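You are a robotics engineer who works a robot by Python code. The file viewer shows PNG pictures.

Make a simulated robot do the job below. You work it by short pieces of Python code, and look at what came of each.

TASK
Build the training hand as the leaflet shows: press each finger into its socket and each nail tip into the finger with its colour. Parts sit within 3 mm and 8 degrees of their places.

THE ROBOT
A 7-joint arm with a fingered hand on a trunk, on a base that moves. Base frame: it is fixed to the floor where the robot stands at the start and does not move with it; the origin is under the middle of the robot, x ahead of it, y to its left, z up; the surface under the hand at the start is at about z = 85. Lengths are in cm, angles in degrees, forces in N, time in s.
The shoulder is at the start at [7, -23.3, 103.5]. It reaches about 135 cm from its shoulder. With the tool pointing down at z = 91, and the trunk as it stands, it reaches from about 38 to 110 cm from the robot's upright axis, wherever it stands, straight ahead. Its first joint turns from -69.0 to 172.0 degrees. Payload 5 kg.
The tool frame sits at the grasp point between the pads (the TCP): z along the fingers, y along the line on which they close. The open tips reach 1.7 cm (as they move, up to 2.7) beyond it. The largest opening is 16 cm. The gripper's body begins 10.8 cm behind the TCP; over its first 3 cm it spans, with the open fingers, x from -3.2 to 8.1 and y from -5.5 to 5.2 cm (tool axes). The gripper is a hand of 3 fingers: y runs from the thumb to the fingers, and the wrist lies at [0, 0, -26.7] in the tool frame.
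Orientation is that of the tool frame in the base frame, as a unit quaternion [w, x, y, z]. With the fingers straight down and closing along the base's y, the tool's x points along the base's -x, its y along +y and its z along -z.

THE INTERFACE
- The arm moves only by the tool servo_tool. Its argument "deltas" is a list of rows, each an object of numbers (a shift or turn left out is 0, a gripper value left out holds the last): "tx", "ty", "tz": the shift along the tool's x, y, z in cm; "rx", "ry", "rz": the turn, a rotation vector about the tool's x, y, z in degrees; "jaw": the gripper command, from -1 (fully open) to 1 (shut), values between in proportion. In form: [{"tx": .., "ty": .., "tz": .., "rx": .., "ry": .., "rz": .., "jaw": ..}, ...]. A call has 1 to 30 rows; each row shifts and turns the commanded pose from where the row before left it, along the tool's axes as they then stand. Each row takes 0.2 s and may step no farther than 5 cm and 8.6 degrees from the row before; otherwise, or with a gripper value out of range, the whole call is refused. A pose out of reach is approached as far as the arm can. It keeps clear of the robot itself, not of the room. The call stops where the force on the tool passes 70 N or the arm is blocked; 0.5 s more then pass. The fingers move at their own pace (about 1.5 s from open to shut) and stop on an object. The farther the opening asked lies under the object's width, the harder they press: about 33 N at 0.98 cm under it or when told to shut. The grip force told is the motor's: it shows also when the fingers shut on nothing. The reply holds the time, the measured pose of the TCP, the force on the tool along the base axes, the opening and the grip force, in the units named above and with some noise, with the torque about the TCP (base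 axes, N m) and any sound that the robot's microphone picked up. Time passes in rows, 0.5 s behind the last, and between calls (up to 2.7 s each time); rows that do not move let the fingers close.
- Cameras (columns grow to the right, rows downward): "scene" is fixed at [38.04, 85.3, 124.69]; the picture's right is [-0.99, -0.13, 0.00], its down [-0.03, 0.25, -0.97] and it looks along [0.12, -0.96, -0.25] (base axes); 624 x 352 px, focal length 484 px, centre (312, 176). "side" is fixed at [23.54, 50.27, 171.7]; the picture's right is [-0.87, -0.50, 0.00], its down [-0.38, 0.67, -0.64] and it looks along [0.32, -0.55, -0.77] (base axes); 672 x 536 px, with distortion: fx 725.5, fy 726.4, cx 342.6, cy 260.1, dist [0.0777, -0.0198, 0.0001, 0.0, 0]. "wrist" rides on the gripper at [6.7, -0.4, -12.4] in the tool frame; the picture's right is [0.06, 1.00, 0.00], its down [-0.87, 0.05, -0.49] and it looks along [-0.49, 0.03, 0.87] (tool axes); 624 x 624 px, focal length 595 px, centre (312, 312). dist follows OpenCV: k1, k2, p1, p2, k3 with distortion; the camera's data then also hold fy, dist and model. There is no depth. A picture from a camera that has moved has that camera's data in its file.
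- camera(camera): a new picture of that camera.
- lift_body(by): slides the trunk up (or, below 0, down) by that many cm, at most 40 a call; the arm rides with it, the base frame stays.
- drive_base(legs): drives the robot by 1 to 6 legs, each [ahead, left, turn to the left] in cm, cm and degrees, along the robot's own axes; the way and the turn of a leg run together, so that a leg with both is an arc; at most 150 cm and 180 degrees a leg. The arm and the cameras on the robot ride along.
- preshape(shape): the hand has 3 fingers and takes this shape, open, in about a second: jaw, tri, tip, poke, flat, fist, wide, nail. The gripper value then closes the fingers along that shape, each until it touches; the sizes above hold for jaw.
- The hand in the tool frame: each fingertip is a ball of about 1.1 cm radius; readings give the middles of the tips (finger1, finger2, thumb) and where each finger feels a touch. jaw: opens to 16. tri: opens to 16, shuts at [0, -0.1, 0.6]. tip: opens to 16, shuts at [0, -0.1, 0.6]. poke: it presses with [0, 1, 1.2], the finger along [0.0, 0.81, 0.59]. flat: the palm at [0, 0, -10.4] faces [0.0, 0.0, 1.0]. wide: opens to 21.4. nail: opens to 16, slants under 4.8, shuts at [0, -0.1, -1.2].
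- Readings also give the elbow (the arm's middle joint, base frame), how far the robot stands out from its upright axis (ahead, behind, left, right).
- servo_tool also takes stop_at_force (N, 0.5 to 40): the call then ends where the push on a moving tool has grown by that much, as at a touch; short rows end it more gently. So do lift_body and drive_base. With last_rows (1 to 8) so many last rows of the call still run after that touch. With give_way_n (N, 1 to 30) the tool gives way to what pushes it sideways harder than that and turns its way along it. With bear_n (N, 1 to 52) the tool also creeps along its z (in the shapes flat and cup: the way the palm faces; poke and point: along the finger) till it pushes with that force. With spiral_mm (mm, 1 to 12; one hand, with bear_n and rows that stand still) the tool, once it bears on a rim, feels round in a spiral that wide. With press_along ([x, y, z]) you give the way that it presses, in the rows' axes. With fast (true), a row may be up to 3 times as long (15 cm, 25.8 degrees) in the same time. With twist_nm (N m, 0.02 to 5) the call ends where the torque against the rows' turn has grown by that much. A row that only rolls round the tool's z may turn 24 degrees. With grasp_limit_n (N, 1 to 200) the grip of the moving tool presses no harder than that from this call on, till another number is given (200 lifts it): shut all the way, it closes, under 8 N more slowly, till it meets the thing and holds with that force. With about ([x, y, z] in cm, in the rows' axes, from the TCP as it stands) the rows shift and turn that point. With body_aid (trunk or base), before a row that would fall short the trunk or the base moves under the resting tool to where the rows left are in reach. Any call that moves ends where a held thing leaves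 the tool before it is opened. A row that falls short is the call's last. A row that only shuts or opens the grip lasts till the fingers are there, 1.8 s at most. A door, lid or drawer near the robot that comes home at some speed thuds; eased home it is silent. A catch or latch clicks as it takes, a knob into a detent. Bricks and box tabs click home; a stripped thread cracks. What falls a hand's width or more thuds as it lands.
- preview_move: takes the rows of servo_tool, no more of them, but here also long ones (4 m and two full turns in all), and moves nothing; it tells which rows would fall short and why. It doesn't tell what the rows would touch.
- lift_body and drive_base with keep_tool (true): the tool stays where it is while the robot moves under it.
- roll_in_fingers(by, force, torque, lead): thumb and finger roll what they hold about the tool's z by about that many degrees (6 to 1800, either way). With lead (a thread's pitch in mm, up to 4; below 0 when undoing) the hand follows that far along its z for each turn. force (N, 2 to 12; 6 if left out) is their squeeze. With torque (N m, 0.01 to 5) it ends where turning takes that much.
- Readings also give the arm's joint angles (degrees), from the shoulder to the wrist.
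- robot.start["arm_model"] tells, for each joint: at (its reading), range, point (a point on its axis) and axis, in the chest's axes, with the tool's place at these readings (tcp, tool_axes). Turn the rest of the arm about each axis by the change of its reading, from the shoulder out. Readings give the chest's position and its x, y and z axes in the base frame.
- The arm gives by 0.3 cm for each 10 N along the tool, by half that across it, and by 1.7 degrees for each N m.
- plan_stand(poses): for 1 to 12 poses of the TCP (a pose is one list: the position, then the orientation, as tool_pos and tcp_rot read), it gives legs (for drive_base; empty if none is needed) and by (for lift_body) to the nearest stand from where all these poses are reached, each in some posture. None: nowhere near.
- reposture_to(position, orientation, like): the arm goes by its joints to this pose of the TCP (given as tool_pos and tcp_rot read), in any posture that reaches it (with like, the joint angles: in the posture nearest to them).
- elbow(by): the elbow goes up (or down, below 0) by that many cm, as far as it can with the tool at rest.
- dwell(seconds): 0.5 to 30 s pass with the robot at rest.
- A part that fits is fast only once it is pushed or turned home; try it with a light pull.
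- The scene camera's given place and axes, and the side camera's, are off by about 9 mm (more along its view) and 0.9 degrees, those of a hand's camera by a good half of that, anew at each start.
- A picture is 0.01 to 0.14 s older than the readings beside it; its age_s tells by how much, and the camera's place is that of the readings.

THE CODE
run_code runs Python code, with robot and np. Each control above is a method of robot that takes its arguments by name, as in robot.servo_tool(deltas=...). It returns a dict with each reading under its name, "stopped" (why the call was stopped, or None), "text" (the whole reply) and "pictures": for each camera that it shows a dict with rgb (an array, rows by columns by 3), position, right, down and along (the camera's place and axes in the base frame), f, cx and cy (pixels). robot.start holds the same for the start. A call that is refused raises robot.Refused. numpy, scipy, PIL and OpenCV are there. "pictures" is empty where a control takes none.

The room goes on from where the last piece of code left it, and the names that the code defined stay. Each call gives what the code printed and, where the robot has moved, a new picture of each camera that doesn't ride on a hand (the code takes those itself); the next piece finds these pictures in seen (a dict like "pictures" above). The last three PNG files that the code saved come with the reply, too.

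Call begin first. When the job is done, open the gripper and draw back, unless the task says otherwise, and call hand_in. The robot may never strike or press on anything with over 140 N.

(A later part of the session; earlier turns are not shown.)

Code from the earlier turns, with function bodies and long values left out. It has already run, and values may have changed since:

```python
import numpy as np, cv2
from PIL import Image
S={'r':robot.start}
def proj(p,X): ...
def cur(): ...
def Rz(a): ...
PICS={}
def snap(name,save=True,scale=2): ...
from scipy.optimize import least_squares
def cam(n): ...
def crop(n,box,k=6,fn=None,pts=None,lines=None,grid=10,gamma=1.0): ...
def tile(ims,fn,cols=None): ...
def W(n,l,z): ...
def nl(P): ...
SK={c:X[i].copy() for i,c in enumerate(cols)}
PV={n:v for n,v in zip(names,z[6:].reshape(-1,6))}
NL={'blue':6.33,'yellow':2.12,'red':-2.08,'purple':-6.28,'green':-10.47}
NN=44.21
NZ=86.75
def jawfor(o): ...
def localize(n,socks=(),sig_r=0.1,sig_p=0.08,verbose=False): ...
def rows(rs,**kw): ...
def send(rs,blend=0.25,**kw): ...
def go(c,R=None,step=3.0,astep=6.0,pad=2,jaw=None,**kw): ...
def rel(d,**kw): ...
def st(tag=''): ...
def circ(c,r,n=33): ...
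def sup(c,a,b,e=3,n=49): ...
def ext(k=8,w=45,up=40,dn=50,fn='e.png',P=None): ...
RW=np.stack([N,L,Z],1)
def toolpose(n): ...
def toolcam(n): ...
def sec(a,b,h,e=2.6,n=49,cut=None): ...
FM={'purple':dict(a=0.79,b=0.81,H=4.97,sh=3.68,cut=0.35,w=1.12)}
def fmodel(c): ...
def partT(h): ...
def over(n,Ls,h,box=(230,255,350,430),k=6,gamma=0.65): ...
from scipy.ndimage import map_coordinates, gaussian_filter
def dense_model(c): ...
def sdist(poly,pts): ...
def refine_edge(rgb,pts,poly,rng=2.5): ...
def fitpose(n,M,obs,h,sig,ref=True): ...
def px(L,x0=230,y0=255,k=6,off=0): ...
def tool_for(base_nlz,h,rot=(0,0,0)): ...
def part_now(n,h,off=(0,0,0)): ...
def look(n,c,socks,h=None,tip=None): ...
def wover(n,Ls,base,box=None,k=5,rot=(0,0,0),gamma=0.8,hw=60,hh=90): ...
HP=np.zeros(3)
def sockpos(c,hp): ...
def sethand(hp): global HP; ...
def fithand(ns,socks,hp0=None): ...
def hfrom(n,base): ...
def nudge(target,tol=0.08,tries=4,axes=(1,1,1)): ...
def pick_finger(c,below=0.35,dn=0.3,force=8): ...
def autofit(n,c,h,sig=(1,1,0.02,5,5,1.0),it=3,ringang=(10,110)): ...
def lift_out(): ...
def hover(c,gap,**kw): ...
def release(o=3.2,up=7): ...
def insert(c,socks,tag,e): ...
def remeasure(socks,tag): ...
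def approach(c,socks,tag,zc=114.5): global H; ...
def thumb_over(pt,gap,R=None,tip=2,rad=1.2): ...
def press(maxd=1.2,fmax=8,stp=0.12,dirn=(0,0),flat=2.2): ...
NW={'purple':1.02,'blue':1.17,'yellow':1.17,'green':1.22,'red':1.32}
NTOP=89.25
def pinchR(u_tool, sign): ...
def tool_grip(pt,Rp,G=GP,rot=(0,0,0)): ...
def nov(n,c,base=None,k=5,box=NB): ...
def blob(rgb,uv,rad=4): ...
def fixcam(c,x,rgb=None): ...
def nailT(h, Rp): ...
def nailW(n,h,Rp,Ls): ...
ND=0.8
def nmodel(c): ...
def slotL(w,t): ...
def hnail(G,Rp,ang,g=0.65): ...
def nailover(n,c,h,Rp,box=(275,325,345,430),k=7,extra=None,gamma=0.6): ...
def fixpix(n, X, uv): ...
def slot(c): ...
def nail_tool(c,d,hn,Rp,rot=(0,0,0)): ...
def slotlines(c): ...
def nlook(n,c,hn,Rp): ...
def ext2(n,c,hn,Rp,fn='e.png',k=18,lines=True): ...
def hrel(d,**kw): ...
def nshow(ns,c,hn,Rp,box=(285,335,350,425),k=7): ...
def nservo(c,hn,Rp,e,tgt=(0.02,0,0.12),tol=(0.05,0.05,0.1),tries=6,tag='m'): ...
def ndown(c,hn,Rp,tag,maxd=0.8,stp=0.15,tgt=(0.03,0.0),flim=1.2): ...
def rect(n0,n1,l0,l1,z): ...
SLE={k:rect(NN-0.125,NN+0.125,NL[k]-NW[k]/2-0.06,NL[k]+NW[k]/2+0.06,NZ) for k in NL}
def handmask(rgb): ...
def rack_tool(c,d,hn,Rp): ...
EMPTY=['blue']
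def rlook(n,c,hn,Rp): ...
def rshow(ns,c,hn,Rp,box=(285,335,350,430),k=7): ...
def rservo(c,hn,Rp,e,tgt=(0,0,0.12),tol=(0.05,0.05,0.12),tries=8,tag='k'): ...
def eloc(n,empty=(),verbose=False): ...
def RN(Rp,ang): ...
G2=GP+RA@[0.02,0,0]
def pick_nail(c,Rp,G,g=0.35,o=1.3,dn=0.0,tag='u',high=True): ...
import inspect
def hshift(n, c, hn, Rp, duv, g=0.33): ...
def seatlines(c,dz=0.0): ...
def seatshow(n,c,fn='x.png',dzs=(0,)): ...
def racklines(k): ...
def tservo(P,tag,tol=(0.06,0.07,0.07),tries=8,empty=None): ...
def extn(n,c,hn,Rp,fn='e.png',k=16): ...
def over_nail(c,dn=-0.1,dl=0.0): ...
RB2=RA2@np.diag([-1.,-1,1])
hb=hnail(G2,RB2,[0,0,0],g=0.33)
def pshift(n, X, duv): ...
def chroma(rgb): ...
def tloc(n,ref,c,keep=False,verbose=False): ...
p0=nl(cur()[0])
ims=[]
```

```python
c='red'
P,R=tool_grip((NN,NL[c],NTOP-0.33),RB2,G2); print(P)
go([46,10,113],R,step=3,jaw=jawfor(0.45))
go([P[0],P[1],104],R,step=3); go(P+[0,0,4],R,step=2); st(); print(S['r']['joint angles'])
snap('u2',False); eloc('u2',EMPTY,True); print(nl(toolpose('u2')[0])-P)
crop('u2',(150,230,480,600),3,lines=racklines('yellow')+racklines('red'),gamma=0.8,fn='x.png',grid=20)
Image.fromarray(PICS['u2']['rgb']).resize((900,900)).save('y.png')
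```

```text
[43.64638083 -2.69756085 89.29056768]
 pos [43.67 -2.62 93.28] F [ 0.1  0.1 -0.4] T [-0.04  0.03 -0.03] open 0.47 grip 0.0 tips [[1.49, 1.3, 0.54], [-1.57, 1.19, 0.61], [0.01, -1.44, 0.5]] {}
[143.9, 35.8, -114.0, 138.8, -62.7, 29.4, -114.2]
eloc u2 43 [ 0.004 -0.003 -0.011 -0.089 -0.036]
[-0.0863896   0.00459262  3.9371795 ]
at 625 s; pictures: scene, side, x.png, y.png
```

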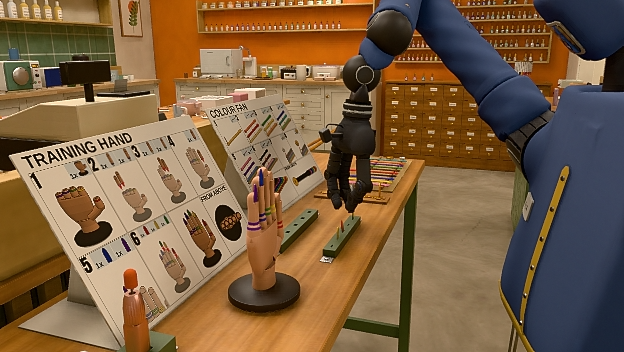

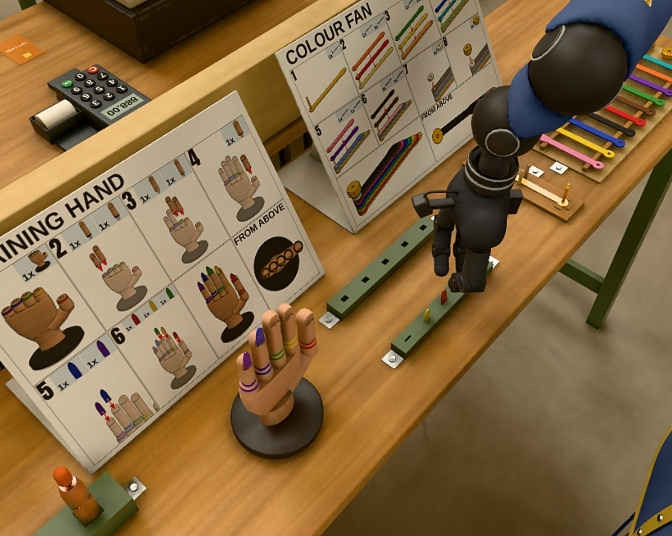

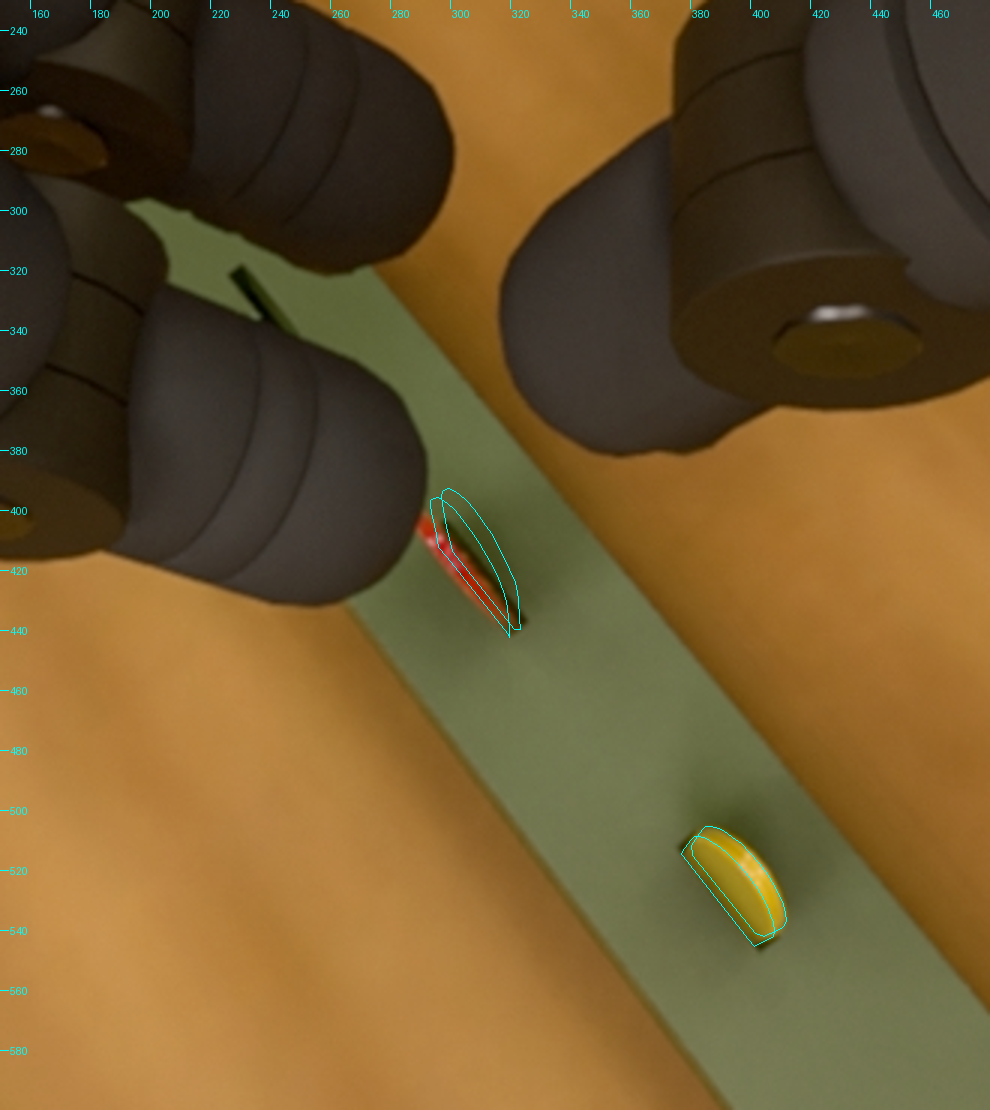

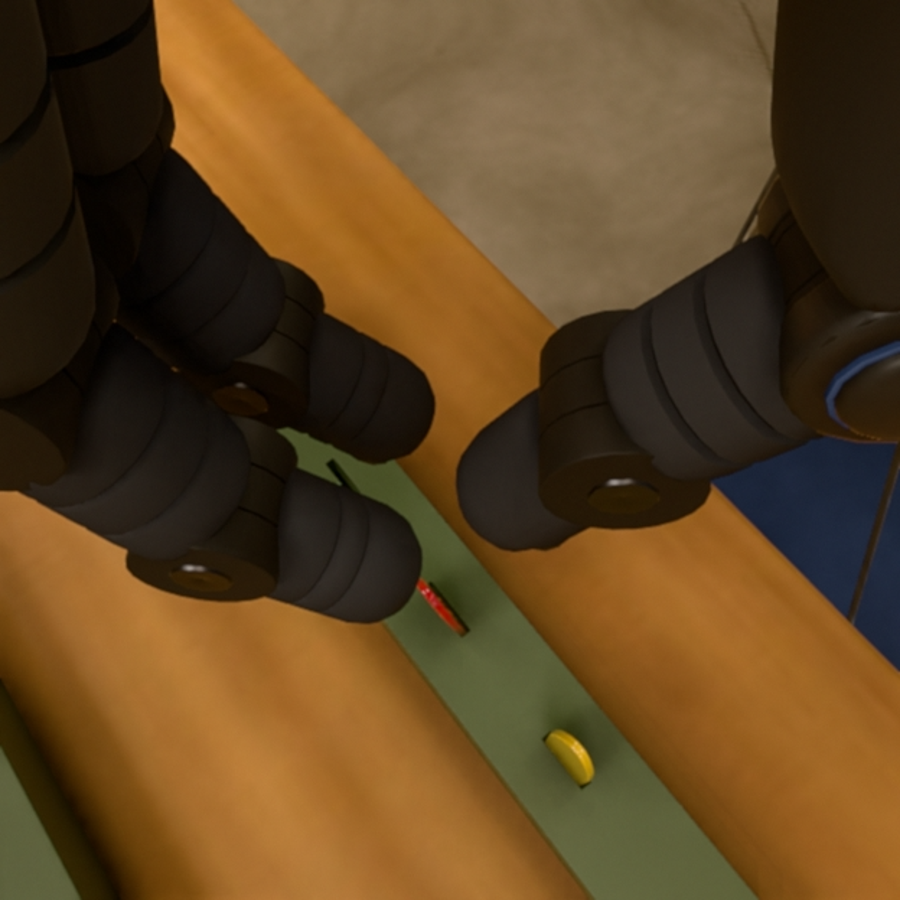

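```python
send([{'jaw':jawfor(1.1)},{},{}])
rel((0.1,0,-2.4),step=0.8); tservo(P+[0.05,0,1.5],'u0',tol=(0.1,0.1,0.15))
rel((-0.03,0,-1.45),step=0.4,stop_at_force=3); tservo(P,'u1'); send([{},{},{}]); st()
crop('u1',(230,290,400,540),4,lines=racklines('yellow')+racklines('red'),gamma=0.7,fn='x.png',grid=20)
```

```text
tool err [ 0.017 -0.047 -0.059]
  tool err [0.03  0.026 0.199]
  tool err [-0.024 -0.031 -0.16 ]
  tool err [-0.005  0.009 -0.122]
  tool err [0.03  0.011 0.141]
  tool err [0.03  0.039 0.059]
 pos [43.85 -2.65 89.37] F [-0.2  0.   0. ] T [ 0.   -0.02  0.03] open 1.05 grip 0.0 tips [[1.43, 1.5, 0.61], [-1.49, 1.63, 0.61], [0.03, -1.72, 0.49]] {}
at 633 s; pictures: scene, side, x.png
```

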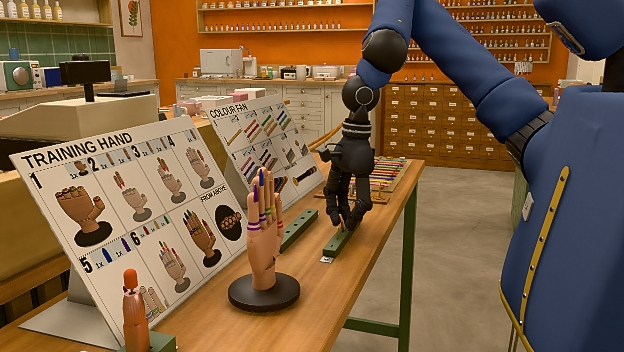

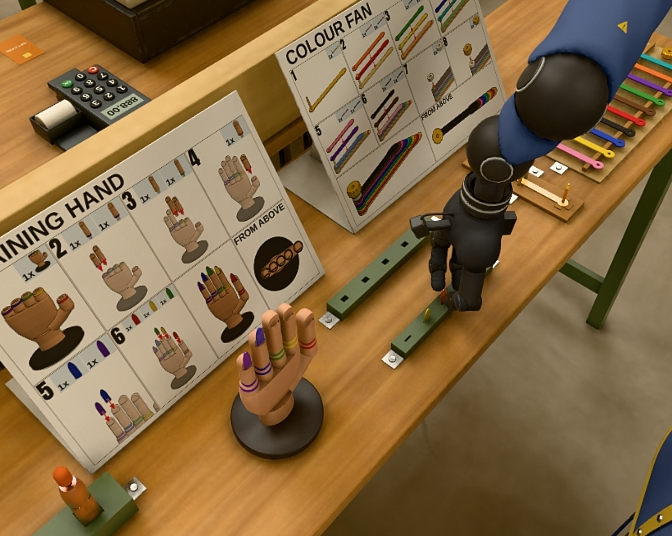

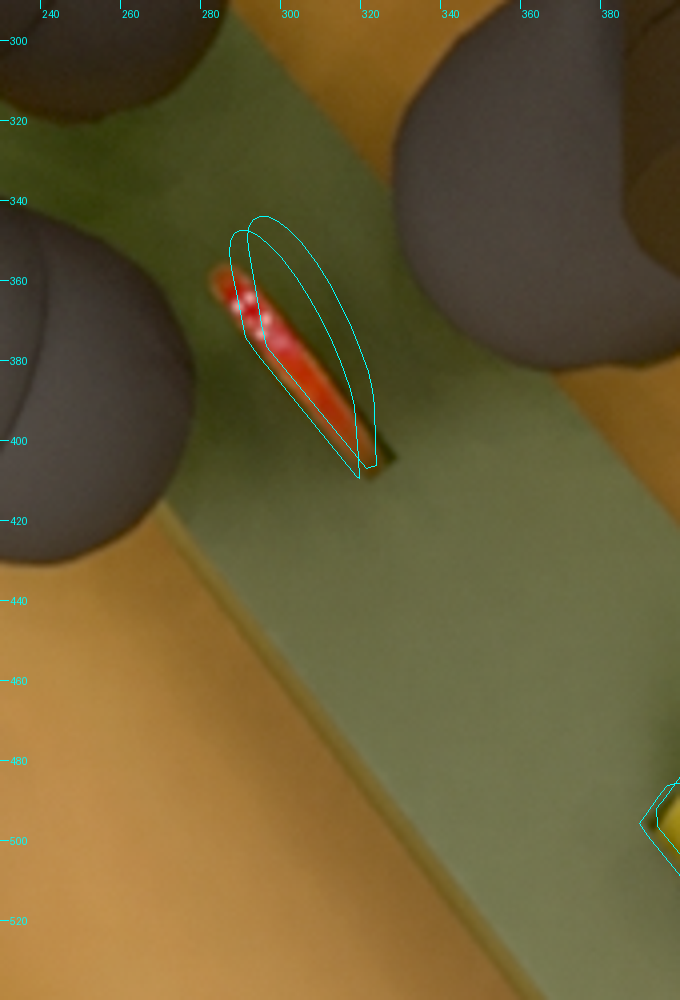

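```python
def rslot(k): return [W(NN,NL[k],NZ)+l@RW.T for l in slotL(NW[k]+0.1,0.21)]
print(SLE['red'][:2], [ (nl(a),nl(b)) for a,b in SLE['red']])
ims=[]
for k in ['red','yellow']:
    u,v=proj(cam('u1'),W(NN,NL[k],NZ)); b=(u-35,v-45,u+30,v+30)
    ims+=[crop('u1',b,7,lines=[np.array(e) for e in SLE[k]],gamma=0.7),crop('u1',b,7,gamma=0.7)]
tile(ims,'x5.png')
```

```text
[(array([ 42.52907932, -11.94171834,  86.75      ]), array([ 42.77357077, -11.99390964,  86.75      ])), (array([ 42.77357077, -11.99390964,  86.75      ]), array([ 43.07419267, -10.5856389 ,  86.75      ]))] [(array([44.085, -2.8  , 86.75 ]), array([44.335, -2.8  , 86.75 ])), (array([44.335, -2.8  , 86.75 ]), array([44.335, -1.36 , 86.75 ])), (array([44.335, -1.36 , 86.75 ]), array([44.085, -1.36 , 86.75 ])), (array([44.085, -1.36 , 86.75 ]), array([44.085, -2.8  , 86.75 ]))]
at 633 s; pictures: x5.png
```

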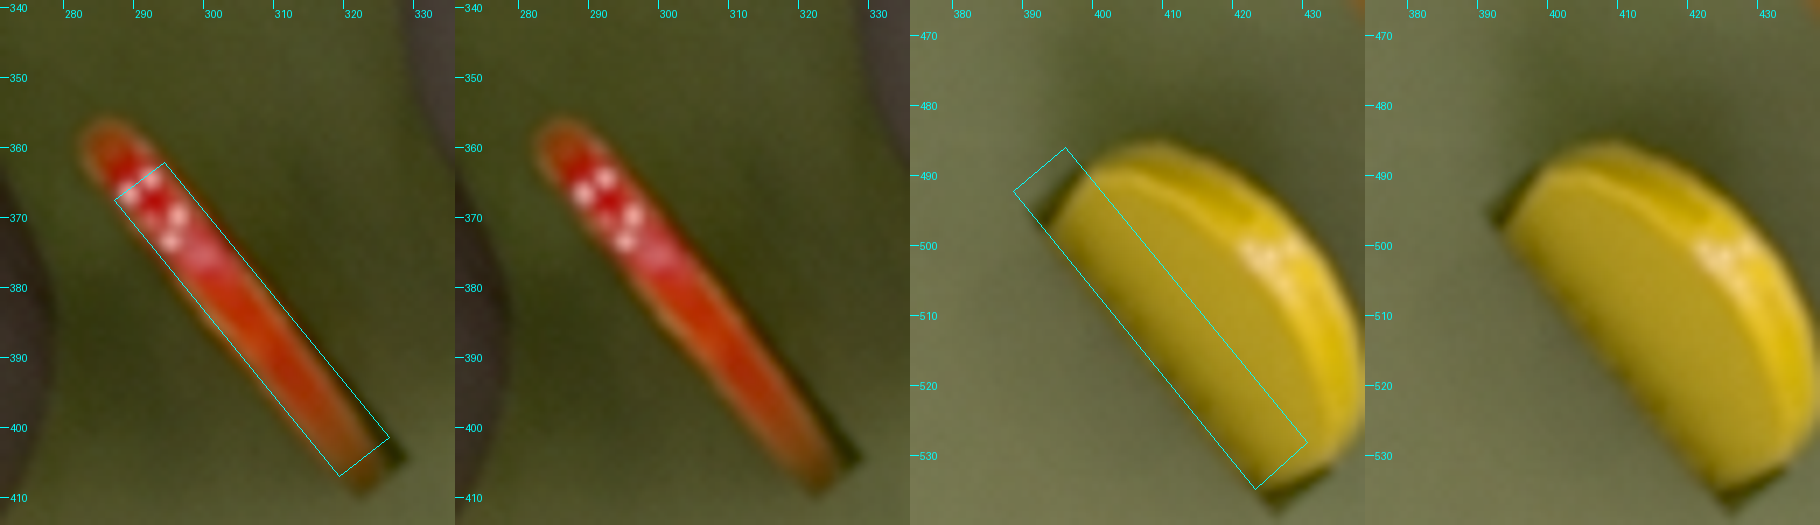

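```python
for k in ['red','yellow','green']: SLE[k+'_e']=[SLE[k][0],SLE[k][2]]
SLE['red_n']=[SLE['red'][2]]; SLE['yellow_n']=[SLE['yellow'][2]]
rel((-0.02,0.08,-0.04),pad=3); snap('u1',False); eloc('u1',EMPTY+['red_n','yellow_e'],True); print(nl(toolpose('u1')[0])-P)
ims=[]
for k in ['red','yellow']:
    u,v=proj(cam('u1'),W(NN,NL[k],NZ)); b=(u-35,v-45,u+30,v+30)
    ims+=[crop('u1',b,7,lines=[np.array(e) for e in SLE[k]],gamma=0.7),crop('u1',b,7,gamma=0.7)]
tile(ims,'x5.png')
```

```text
eloc u1 36 [ 0.006  0.003  0.001 -0.01   0.025]
[-0.02686115 -0.00955855 -0.02350423]
at 634 s; pictures: scene, side, x5.png
```

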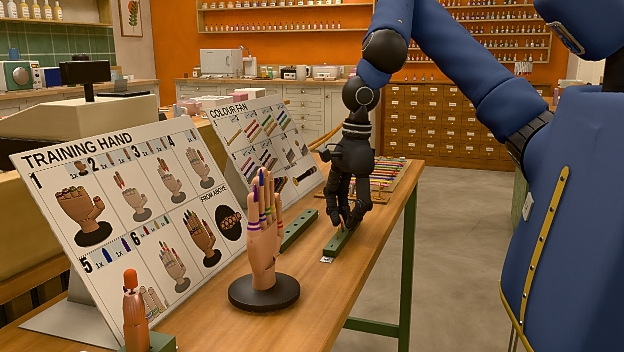

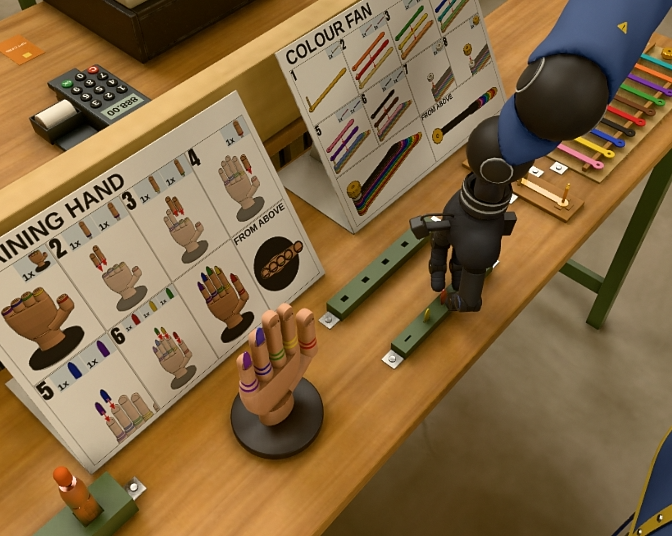

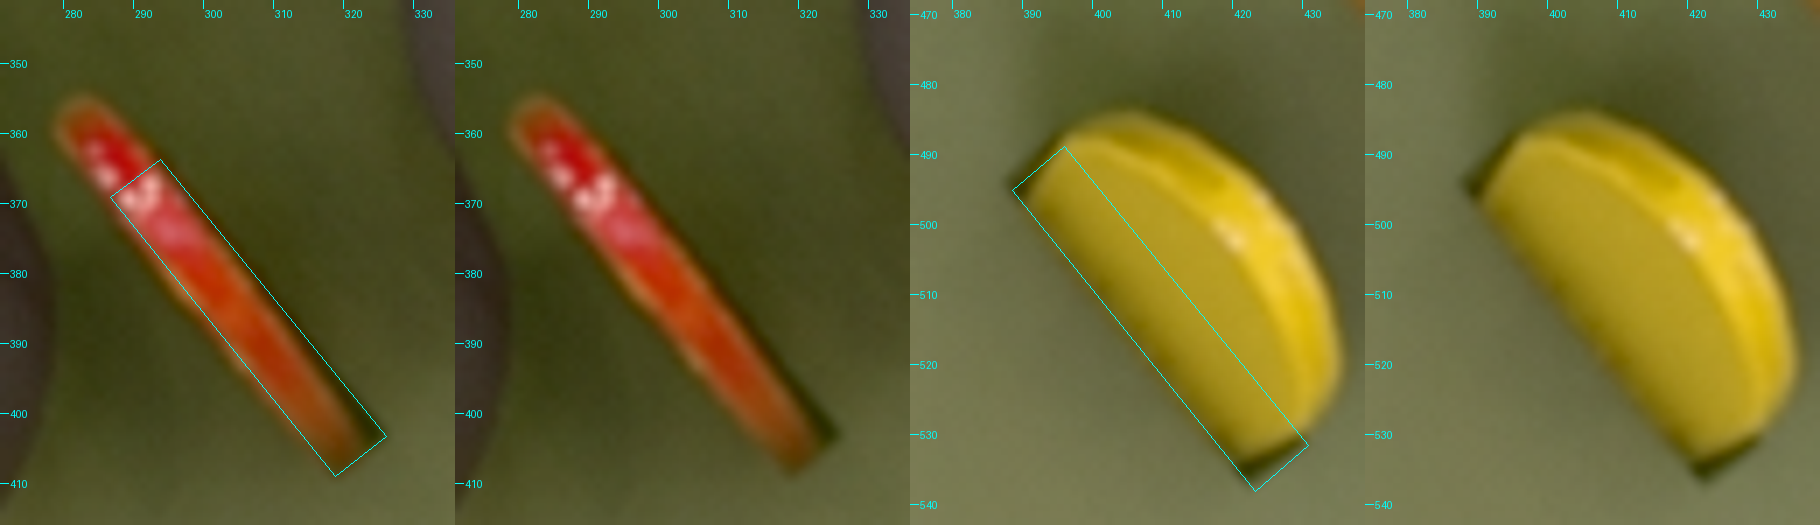

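```python
send([{'jaw':jawfor(0.45)},{},{}]); send([{'jaw':1.0},{},{},{}],grasp_limit_n=5); st()
snap('v0',False); eloc('v0',EMPTY+['yellow_e'])
rel((0,0,0.5),step=0.25,pad=3); st()
snap('v1',False); eloc('v1',EMPTY+['yellow_e'])
RP=RB2; hn=hnail(G2,RB2,[0,0,0],g=0.34)
tile([nailover('v0',c,hn,RP),crop('v0',(275,325,345,430),7,gamma=0.6),nailover('v1',c,hn,RP),crop('v1',(275,325,345,430),7,gamma=0.6)],'x.png')
for n in ['v0','v1']:
    print(nl(nailW(n,hn,RP,[np.array([[0,0,-ND]])])[0][0]))
```

```text
pos [43.78 -2.64 89.33] F [-0.  -0.2  0. ] T [0. 0. 0.] open 0.0 grip 5.4 tips [[1.53, 0.76, 0.51], [-1.61, 0.54, 0.52], [0.01, -0.73, 0.45]] {'touch': [[0.9, 0.03, 0.5], None, [0.09, 0.01, 0.48]]}
 pos [43.73 -2.54 89.81] F [-0.2 -0.1 -0.2] T [-0.02  0.02 -0.02] open 0.0 grip 5.2 tips [[1.53, 0.76, 0.51], [-1.61, 0.54, 0.52], [0.01, -0.73, 0.45]] {'touch': [[0.91, 0.12, 0.57], None, [0.09, 0.01, 0.46]]}
[44.18066044 -2.07071272 85.94465735]
[44.20383107 -2.04374338 86.55107486]
at 637 s; pictures: scene, side, x.png
```

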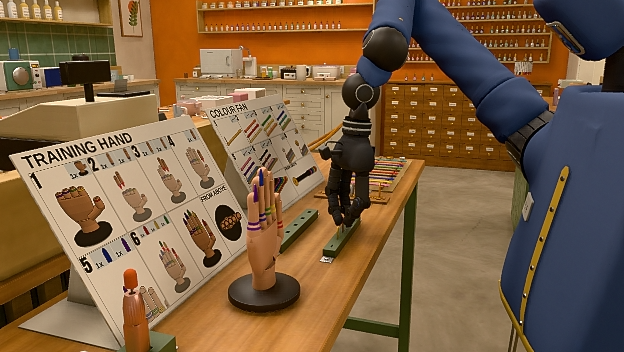

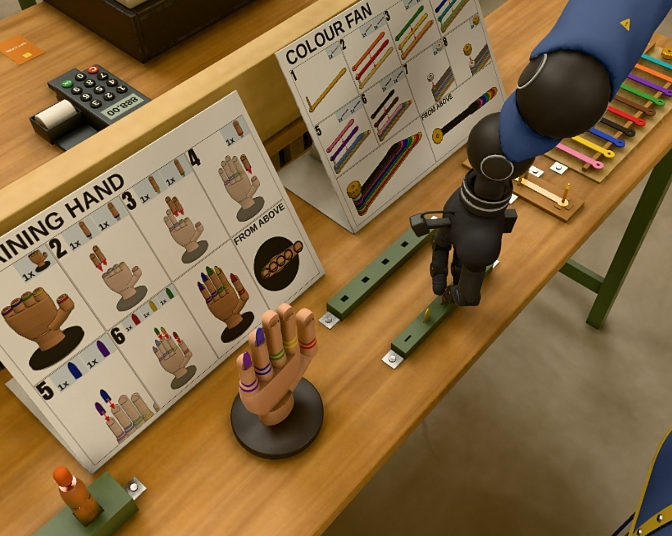

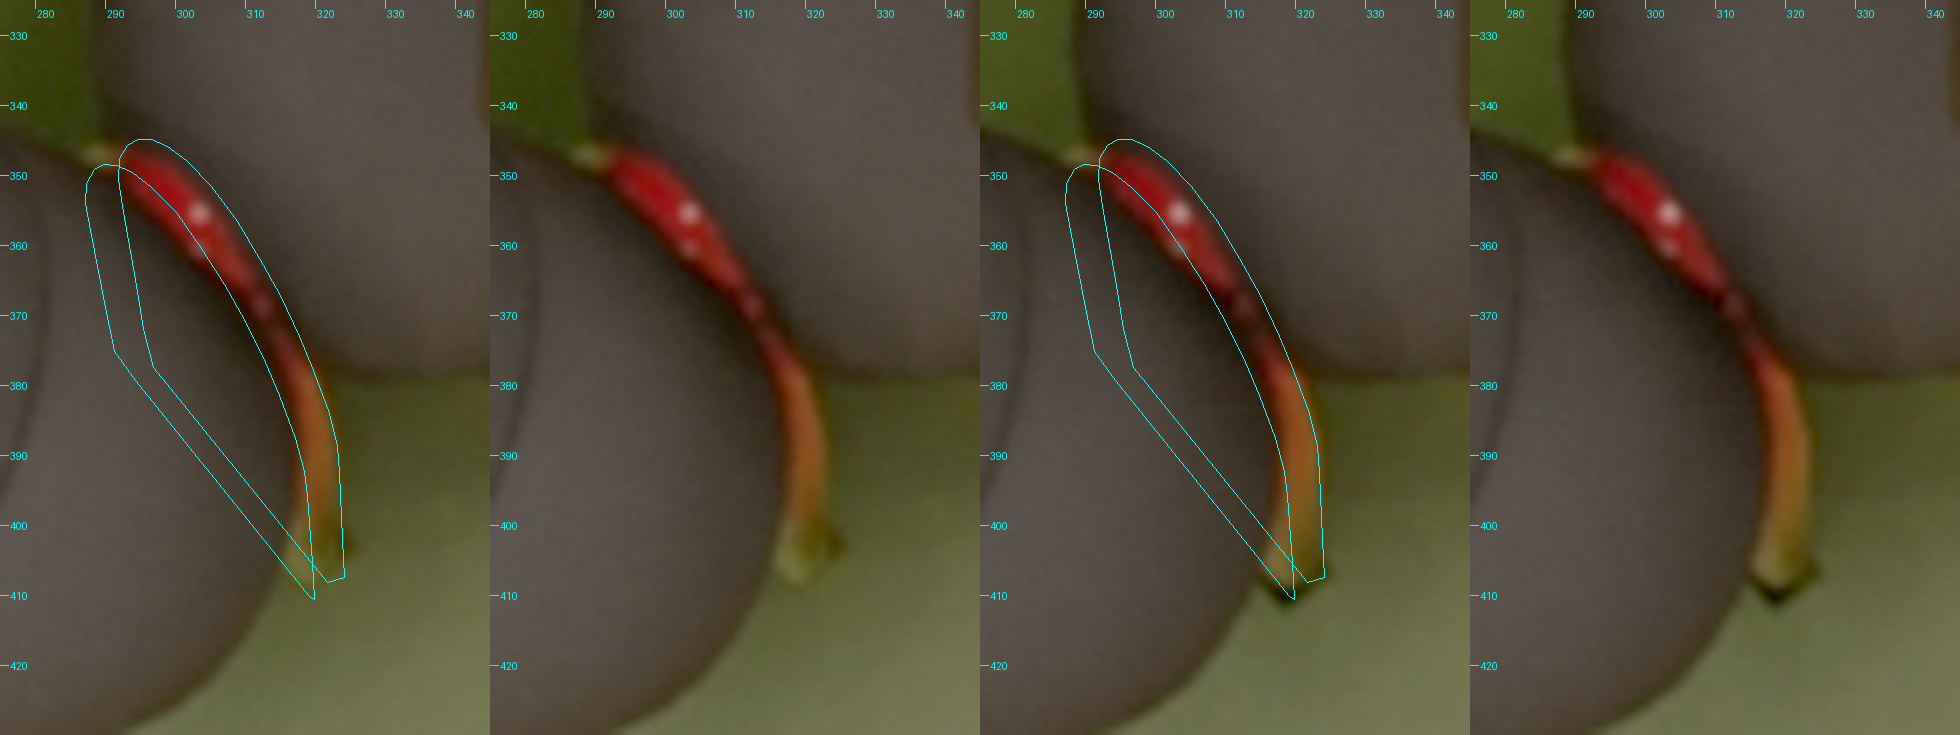

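```python
rel((0,0,1.0),step=0.3,pad=3); st(); EMPTY.append('red'); snap('v2',False)
rel((0,0,5),step=1.0,pad=3); st(); snap('v3',False)
p0=nl(cur()[0]); go([p0[0],p0[1],113],step=2.5)
P,R=nail_tool(c,(-0.2,0,4.0),hn,RP,(0,-1.5,0)); print(P)
go([P[0],P[1],113],R,step=2.5); go(P,R,step=0.8,stop_at_force=3); st()
REF={'red':'b3'}
def nlook(n,c,hn,Rp):
    snap(n,False)
    if c in REF: k=(None,round(tloc(n,REF[c],c),2))
    else: k=localize(n)
    f=nl(nailW(n,hn,Rp,[np.array([[0,0,-ND]])])[0][0]); e=Rz(-HP[2])@(f-slot(c))
    print(' ',n,'foot-slot',np.round(e,3),'nf',k and k[1],np.round(PV.get(n,np.zeros(6)),2)); return e
e=nlook('m0',c,hn,RP)
tile([nailover('v2',c,hn,RP,box=(275,335,345,460)),nailover('v3',c,hn,RP,box=(275,335,345,460)),nailover('m0',c,hn,RP,box=(275,335,345,460),extra=slotlines(c)),crop('m0',(275,335,345,460),7,gamma=0.6)],'x.png')
extn('m0',c,hn,RP)
```

```text
pos [43.68 -2.55 90.83] F [-0.1  0.3 -0.4] T [-0.01 -0.   -0.03] open 0.0 grip 4.8 tips [[1.4, 0.6, 0.62], [-1.61, 0.54, 0.52], [0.01, -0.73, 0.45]] {'touch': [[0.91, 0.15, 0.52], None, [0.2, -0.04, 0.5]]}
 pos [43.81 -2.58 95.84] F [-0.1 -0.2 -0.5] T [-0.03 -0.03  0.03] open 0.0 grip 5.3 tips [[1.4, 0.6, 0.62], [-1.61, 0.54, 0.52], [0.01, -0.73, 0.45]] {'touch': [[0.9, 0.14, 0.5], None, [0.23, 0.03, 0.47]]}
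[ 48.92544806  18.80714417 106.96209155]
 pos [ 48.8   18.91 106.94] F [-0.  -0.1 -0.3] T [-0.06 -0.01 -0.02] open 0.0 grip 4.6 tips [[1.4, 0.6, 0.62], [-1.61, 0.54, 0.52], [0.01, -0.73, 0.45]] {'touch': [[0.86, 0.11, 0.49], None, [0.21, 0.01, 0.53]]}
  m0 foot-slot [-0.344 -0.089  3.89 ] nf 0.93 [ 0.    0.    0.    0.2  -0.01  0.  ]
at 648 s; pictures: scene, side, x.png, e.png
```

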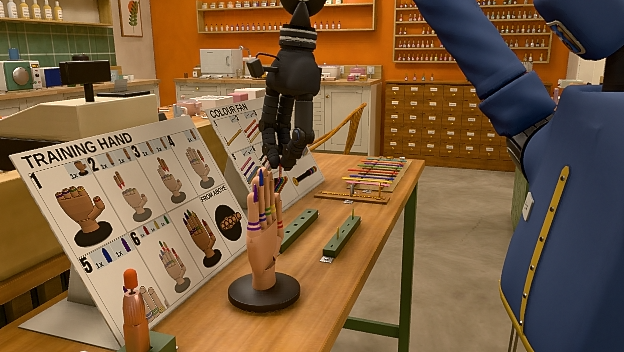

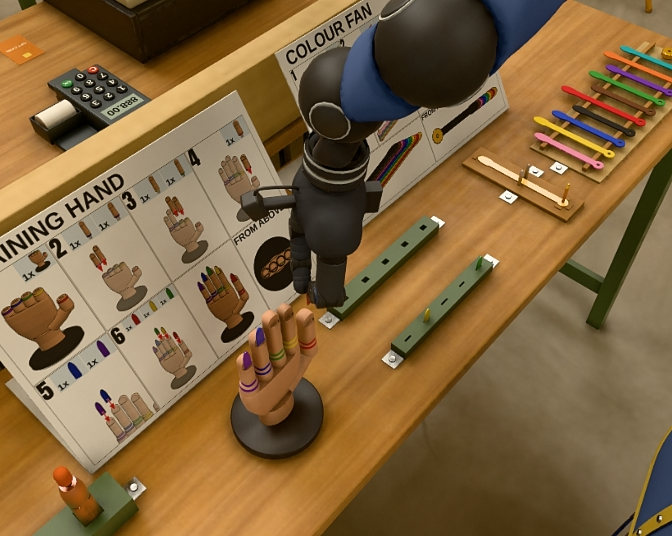

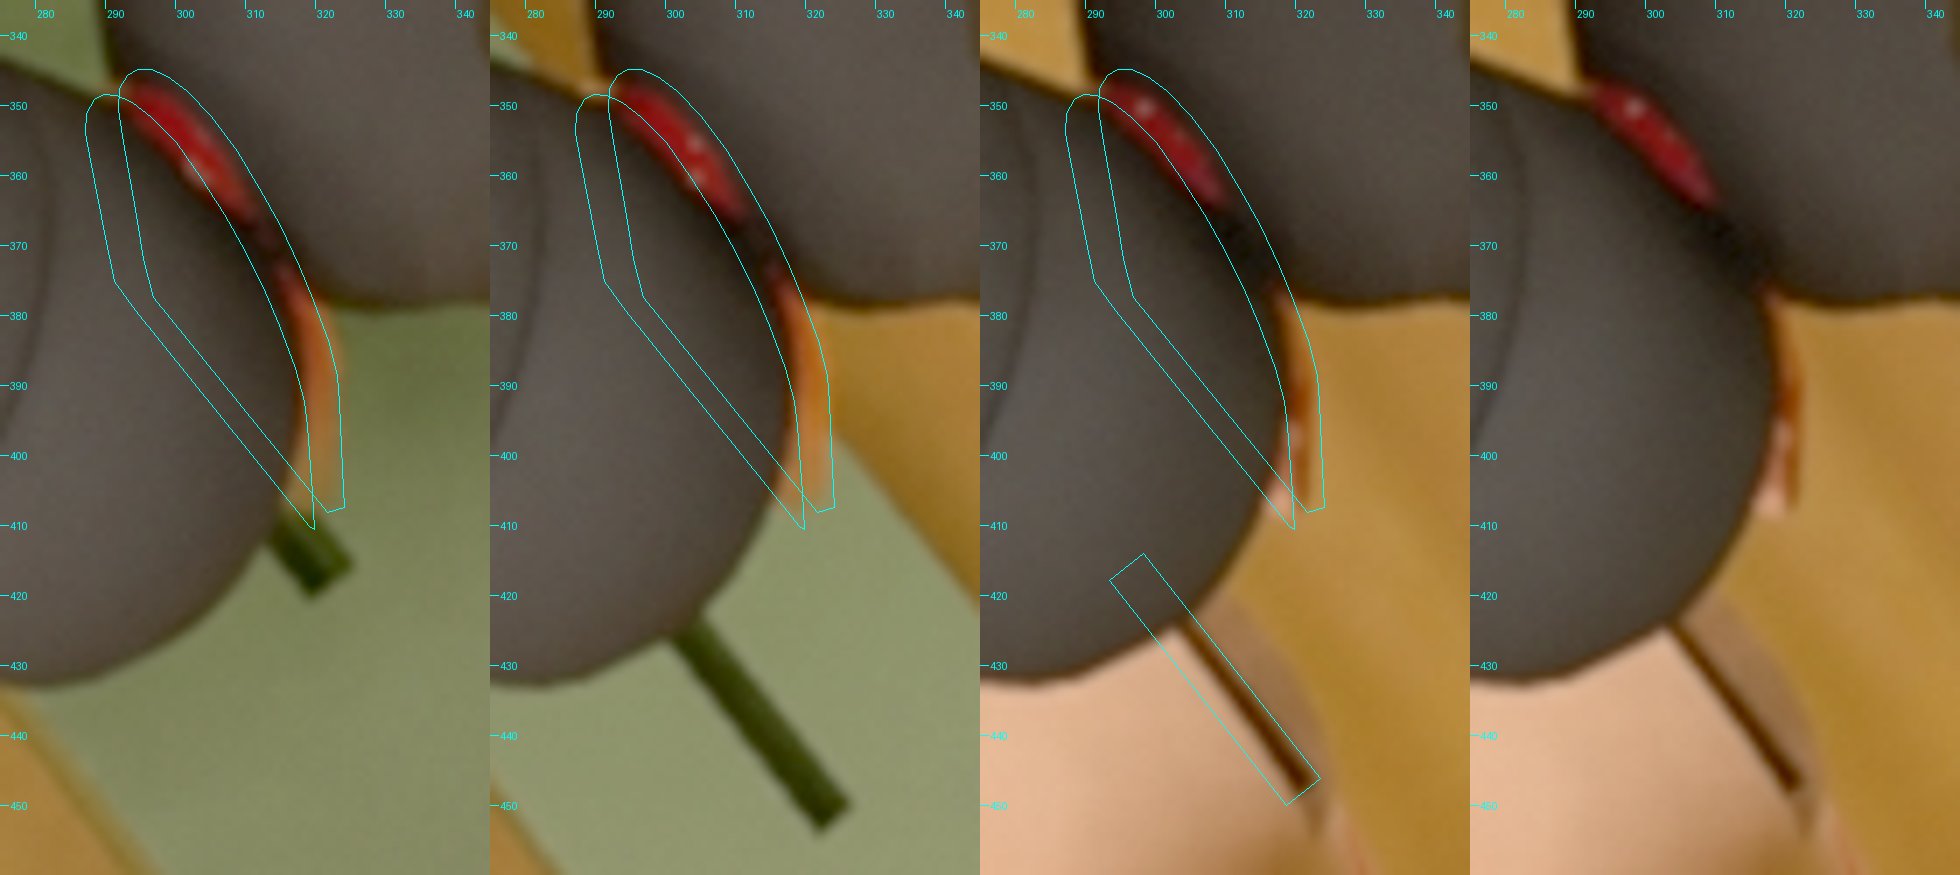

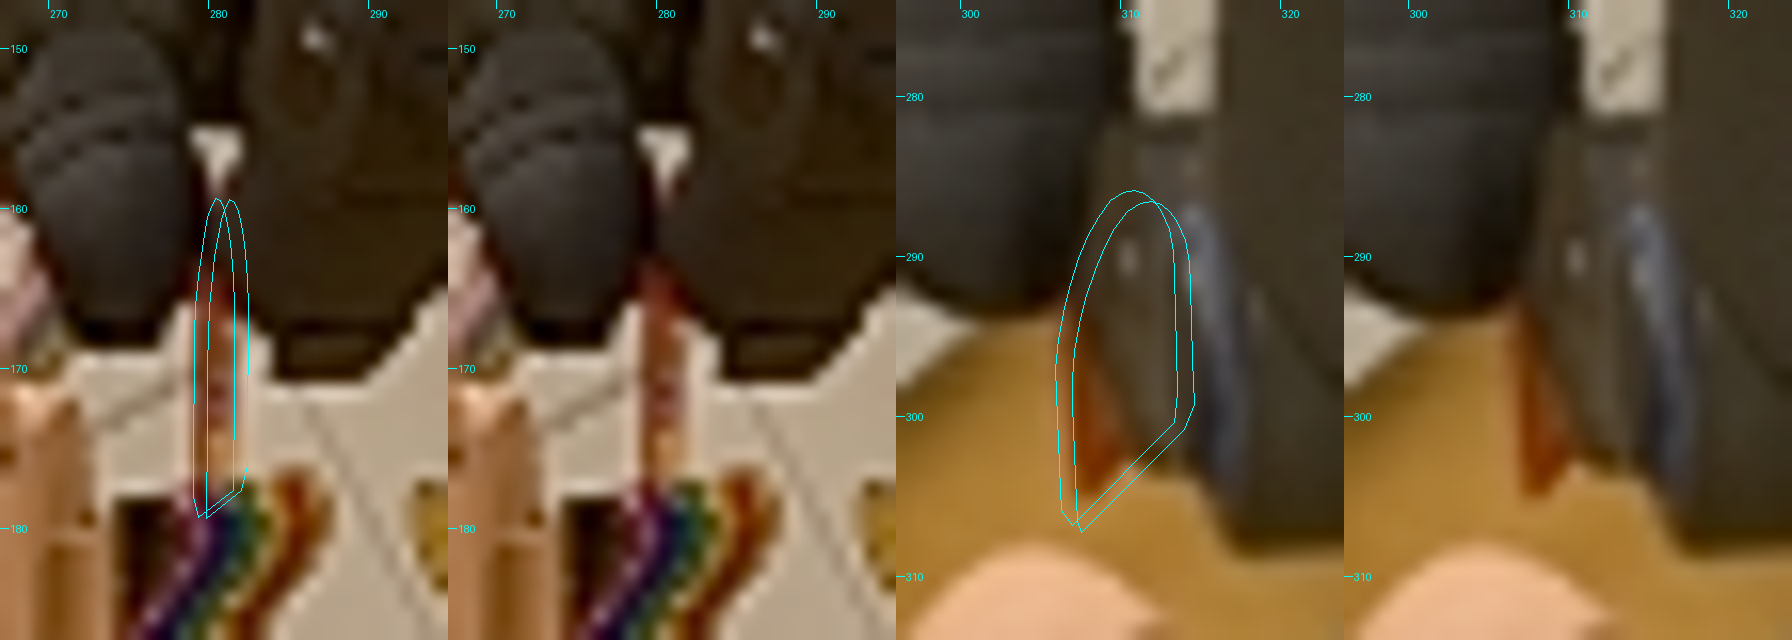

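```python
hn=hnail(G2+RB2@[0.03,0,0],RB2,[0,0,0],g=0.34); hn=hshift('m0',c,hn,RP,(-1.2,-0.4),g=0.34); e=nlook('m0',c,hn,RP)
hrel(np.array([-0.2,0,1.7])-e,step=0.5,stop_at_force=3); e=nlook('m1',c,hn,RP)
REF['red']='b4'
hrel(np.array([-0.1,0,0.7])-e,step=0.25,pad=3); st(); e=nlook('m2',c,hn,RP)
nshow(['m1','m2'],c,hn,RP,box=(280,340,350,445),k=8)
ext2('m2',c,hn,RP,lines=False)
```

```text
hshift [-0.56744694 -0.40549712]
  m0 foot-slot [-0.293 -0.119  3.892] nf 0.93 [ 0.    0.    0.    0.21 -0.01  0.  ]
  m1 foot-slot [-0.254  0.185  1.798] nf 0.75 [0.   0.   0.   0.09 0.13 0.  ]
 pos [ 48.97  18.67 103.58] F [ 0.2  0.2 -0.3] T [-0.04  0.    0.01] open 0.0 grip 5.3 tips [[1.4, 0.6, 0.62], [-1.61, 0.54, 0.52], [0.01, -0.73, 0.45]] {'touch': [[0.88, 0.07, 0.45], None, [0.14, -0.01, 0.44]]}
  m2 foot-slot [-0.155 -0.184  0.669] nf 0.87 [ 0.    0.    0.    0.01 -0.12  0.  ]
at 651 s; pictures: scene, side, x.png, e.png
```

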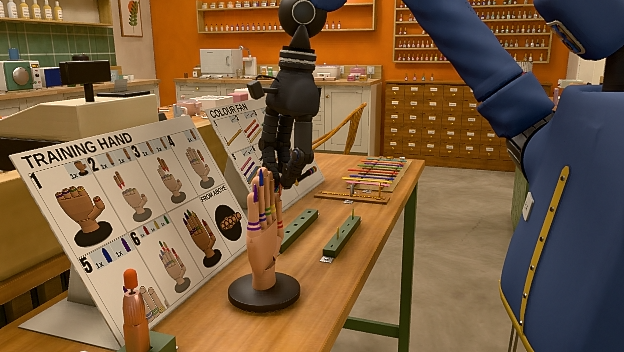

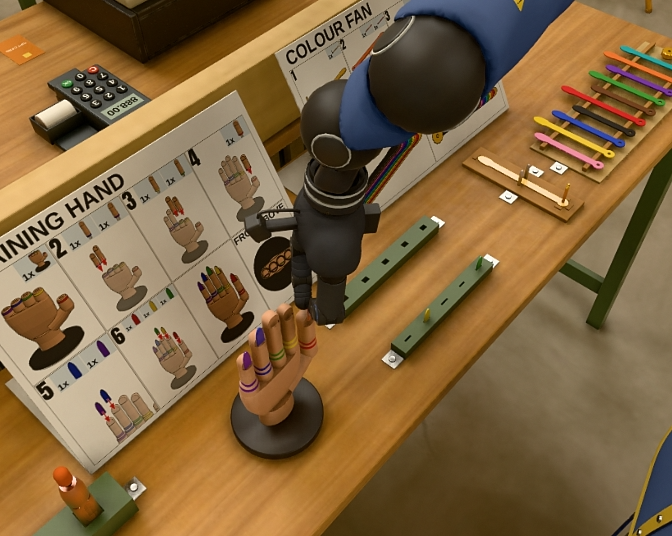

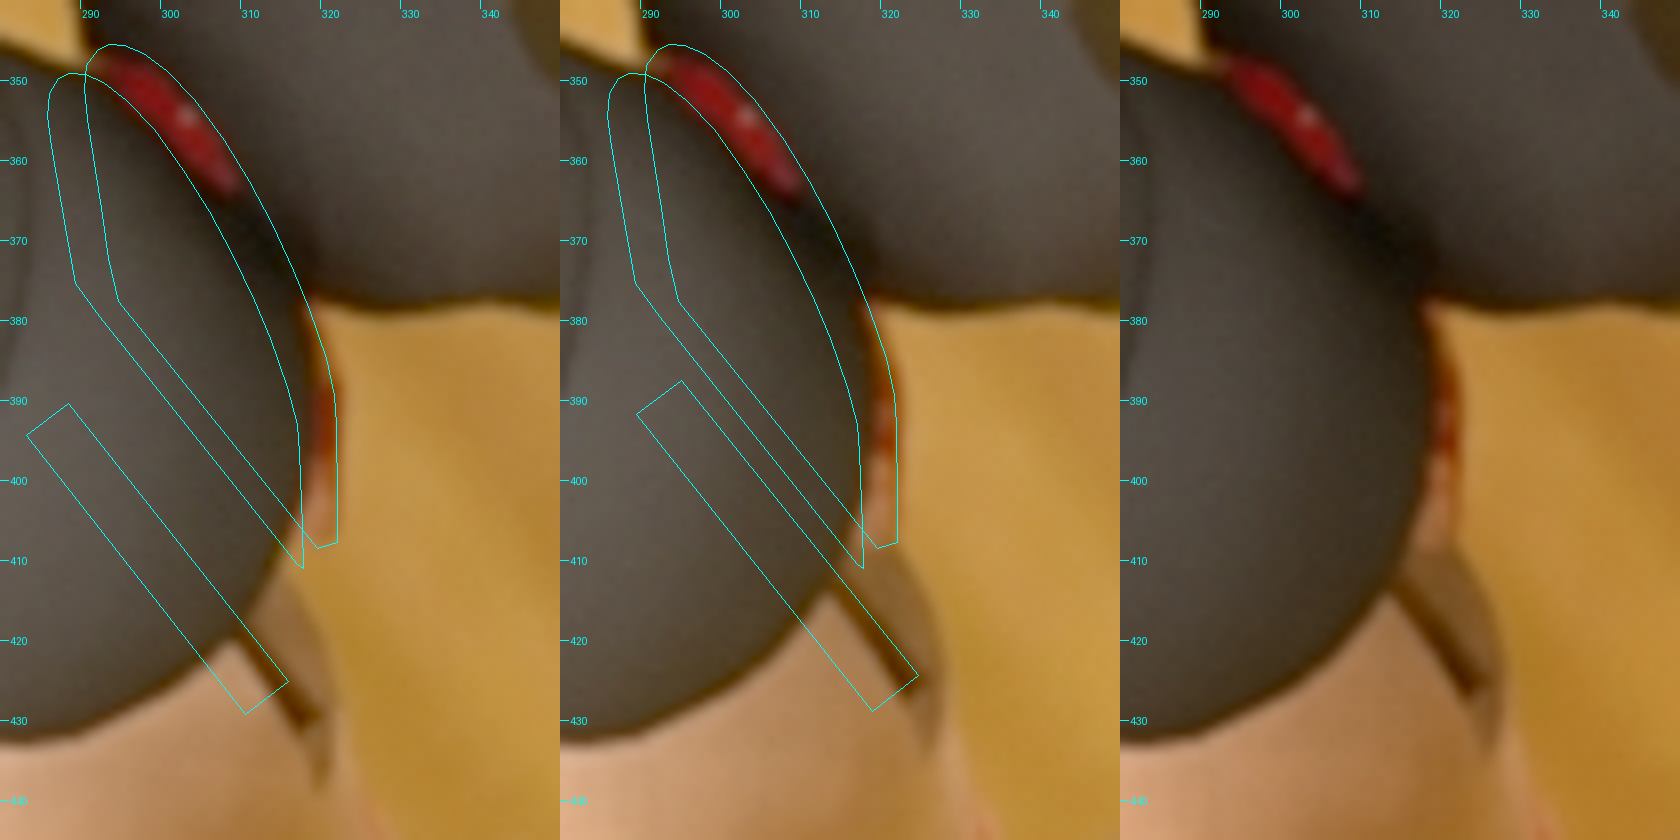

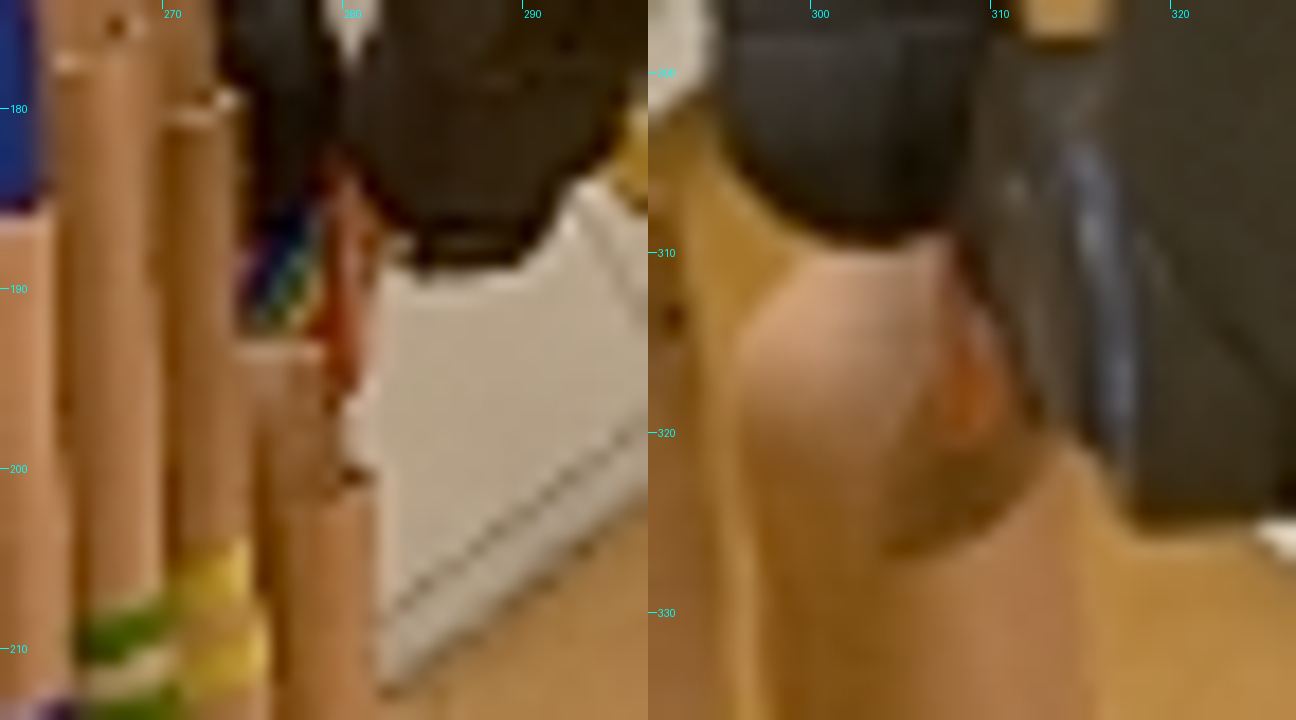

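```python
src=inspect.getsource(tloc).replace("np.arange(-.3,.31,.05)","np.arange(-.33,.34,.03)")
exec(src)
print(tloc('m1','b3','red',verbose=True),tloc('m1','b4','red',verbose=True))
pshift('m2',W(*slot('red')),(0.6,0.8)); PICS['mr']=PICS['m2']; PV['mr']=PV['m2'].copy(); REF['red']='mr'
e=nlook('m3',c,hn,RP)
hrel((0.05,-e[1]*0.9,-0.25),step=0.15); e=nlook('m3',c,hn,RP)
e=nservo(c,hn,RP,e,tgt=(0.02,0,0.17),tag='m3'); send([{},{},{}]); st()
nshow(['m3'],c,hn,RP,box=(295,370,345,435),k=12)
ext2('m3',c,hn,RP,lines=False)
```

```text
tloc m1 [0.095 0.134] quality 0.75 2142
tloc m1 [0.099 0.111] quality 0.76 2142
0.7501249 0.75615203
  m3 foot-slot [-0.156 -0.214  0.669] nf 1.0 [ 0.    0.    0.    0.   -0.15  0.  ]
  m3 foot-slot [-0.022  0.104  0.52 ] nf 0.86 [ 0.    0.    0.   -0.01  0.09  0.  ]
  m3 foot-slot [0.044 0.088 0.235] nf 0.86 [0.   0.   0.   0.05 0.13 0.  ]
  m3 foot-slot [0.044 0.084 0.236] nf 0.86 [0.   0.   0.   0.05 0.12 0.  ]
  m3 foot-slot [ 0.014 -0.151  0.074] nf 0.93 [0.   0.   0.   0.08 0.09 0.  ]
  m3 foot-slot [0.05  0.047 0.153] nf 0.86 [0.   0.   0.   0.06 0.13 0.  ]
 pos [ 49.12  18.92 103.05] F [-0.1 -0.2 -0.2] T [-0.    0.01  0.01] open 0.0 grip 4.8 tips [[1.4, 0.6, 0.62], [-1.61, 0.54, 0.52], [0.01, -0.73, 0.45]] {'touch': [[0.82, 0.07, 0.53], None, [0.16, -0.07, 0.48]]}
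at 656 s; pictures: scene, side, x.png, e.png
```

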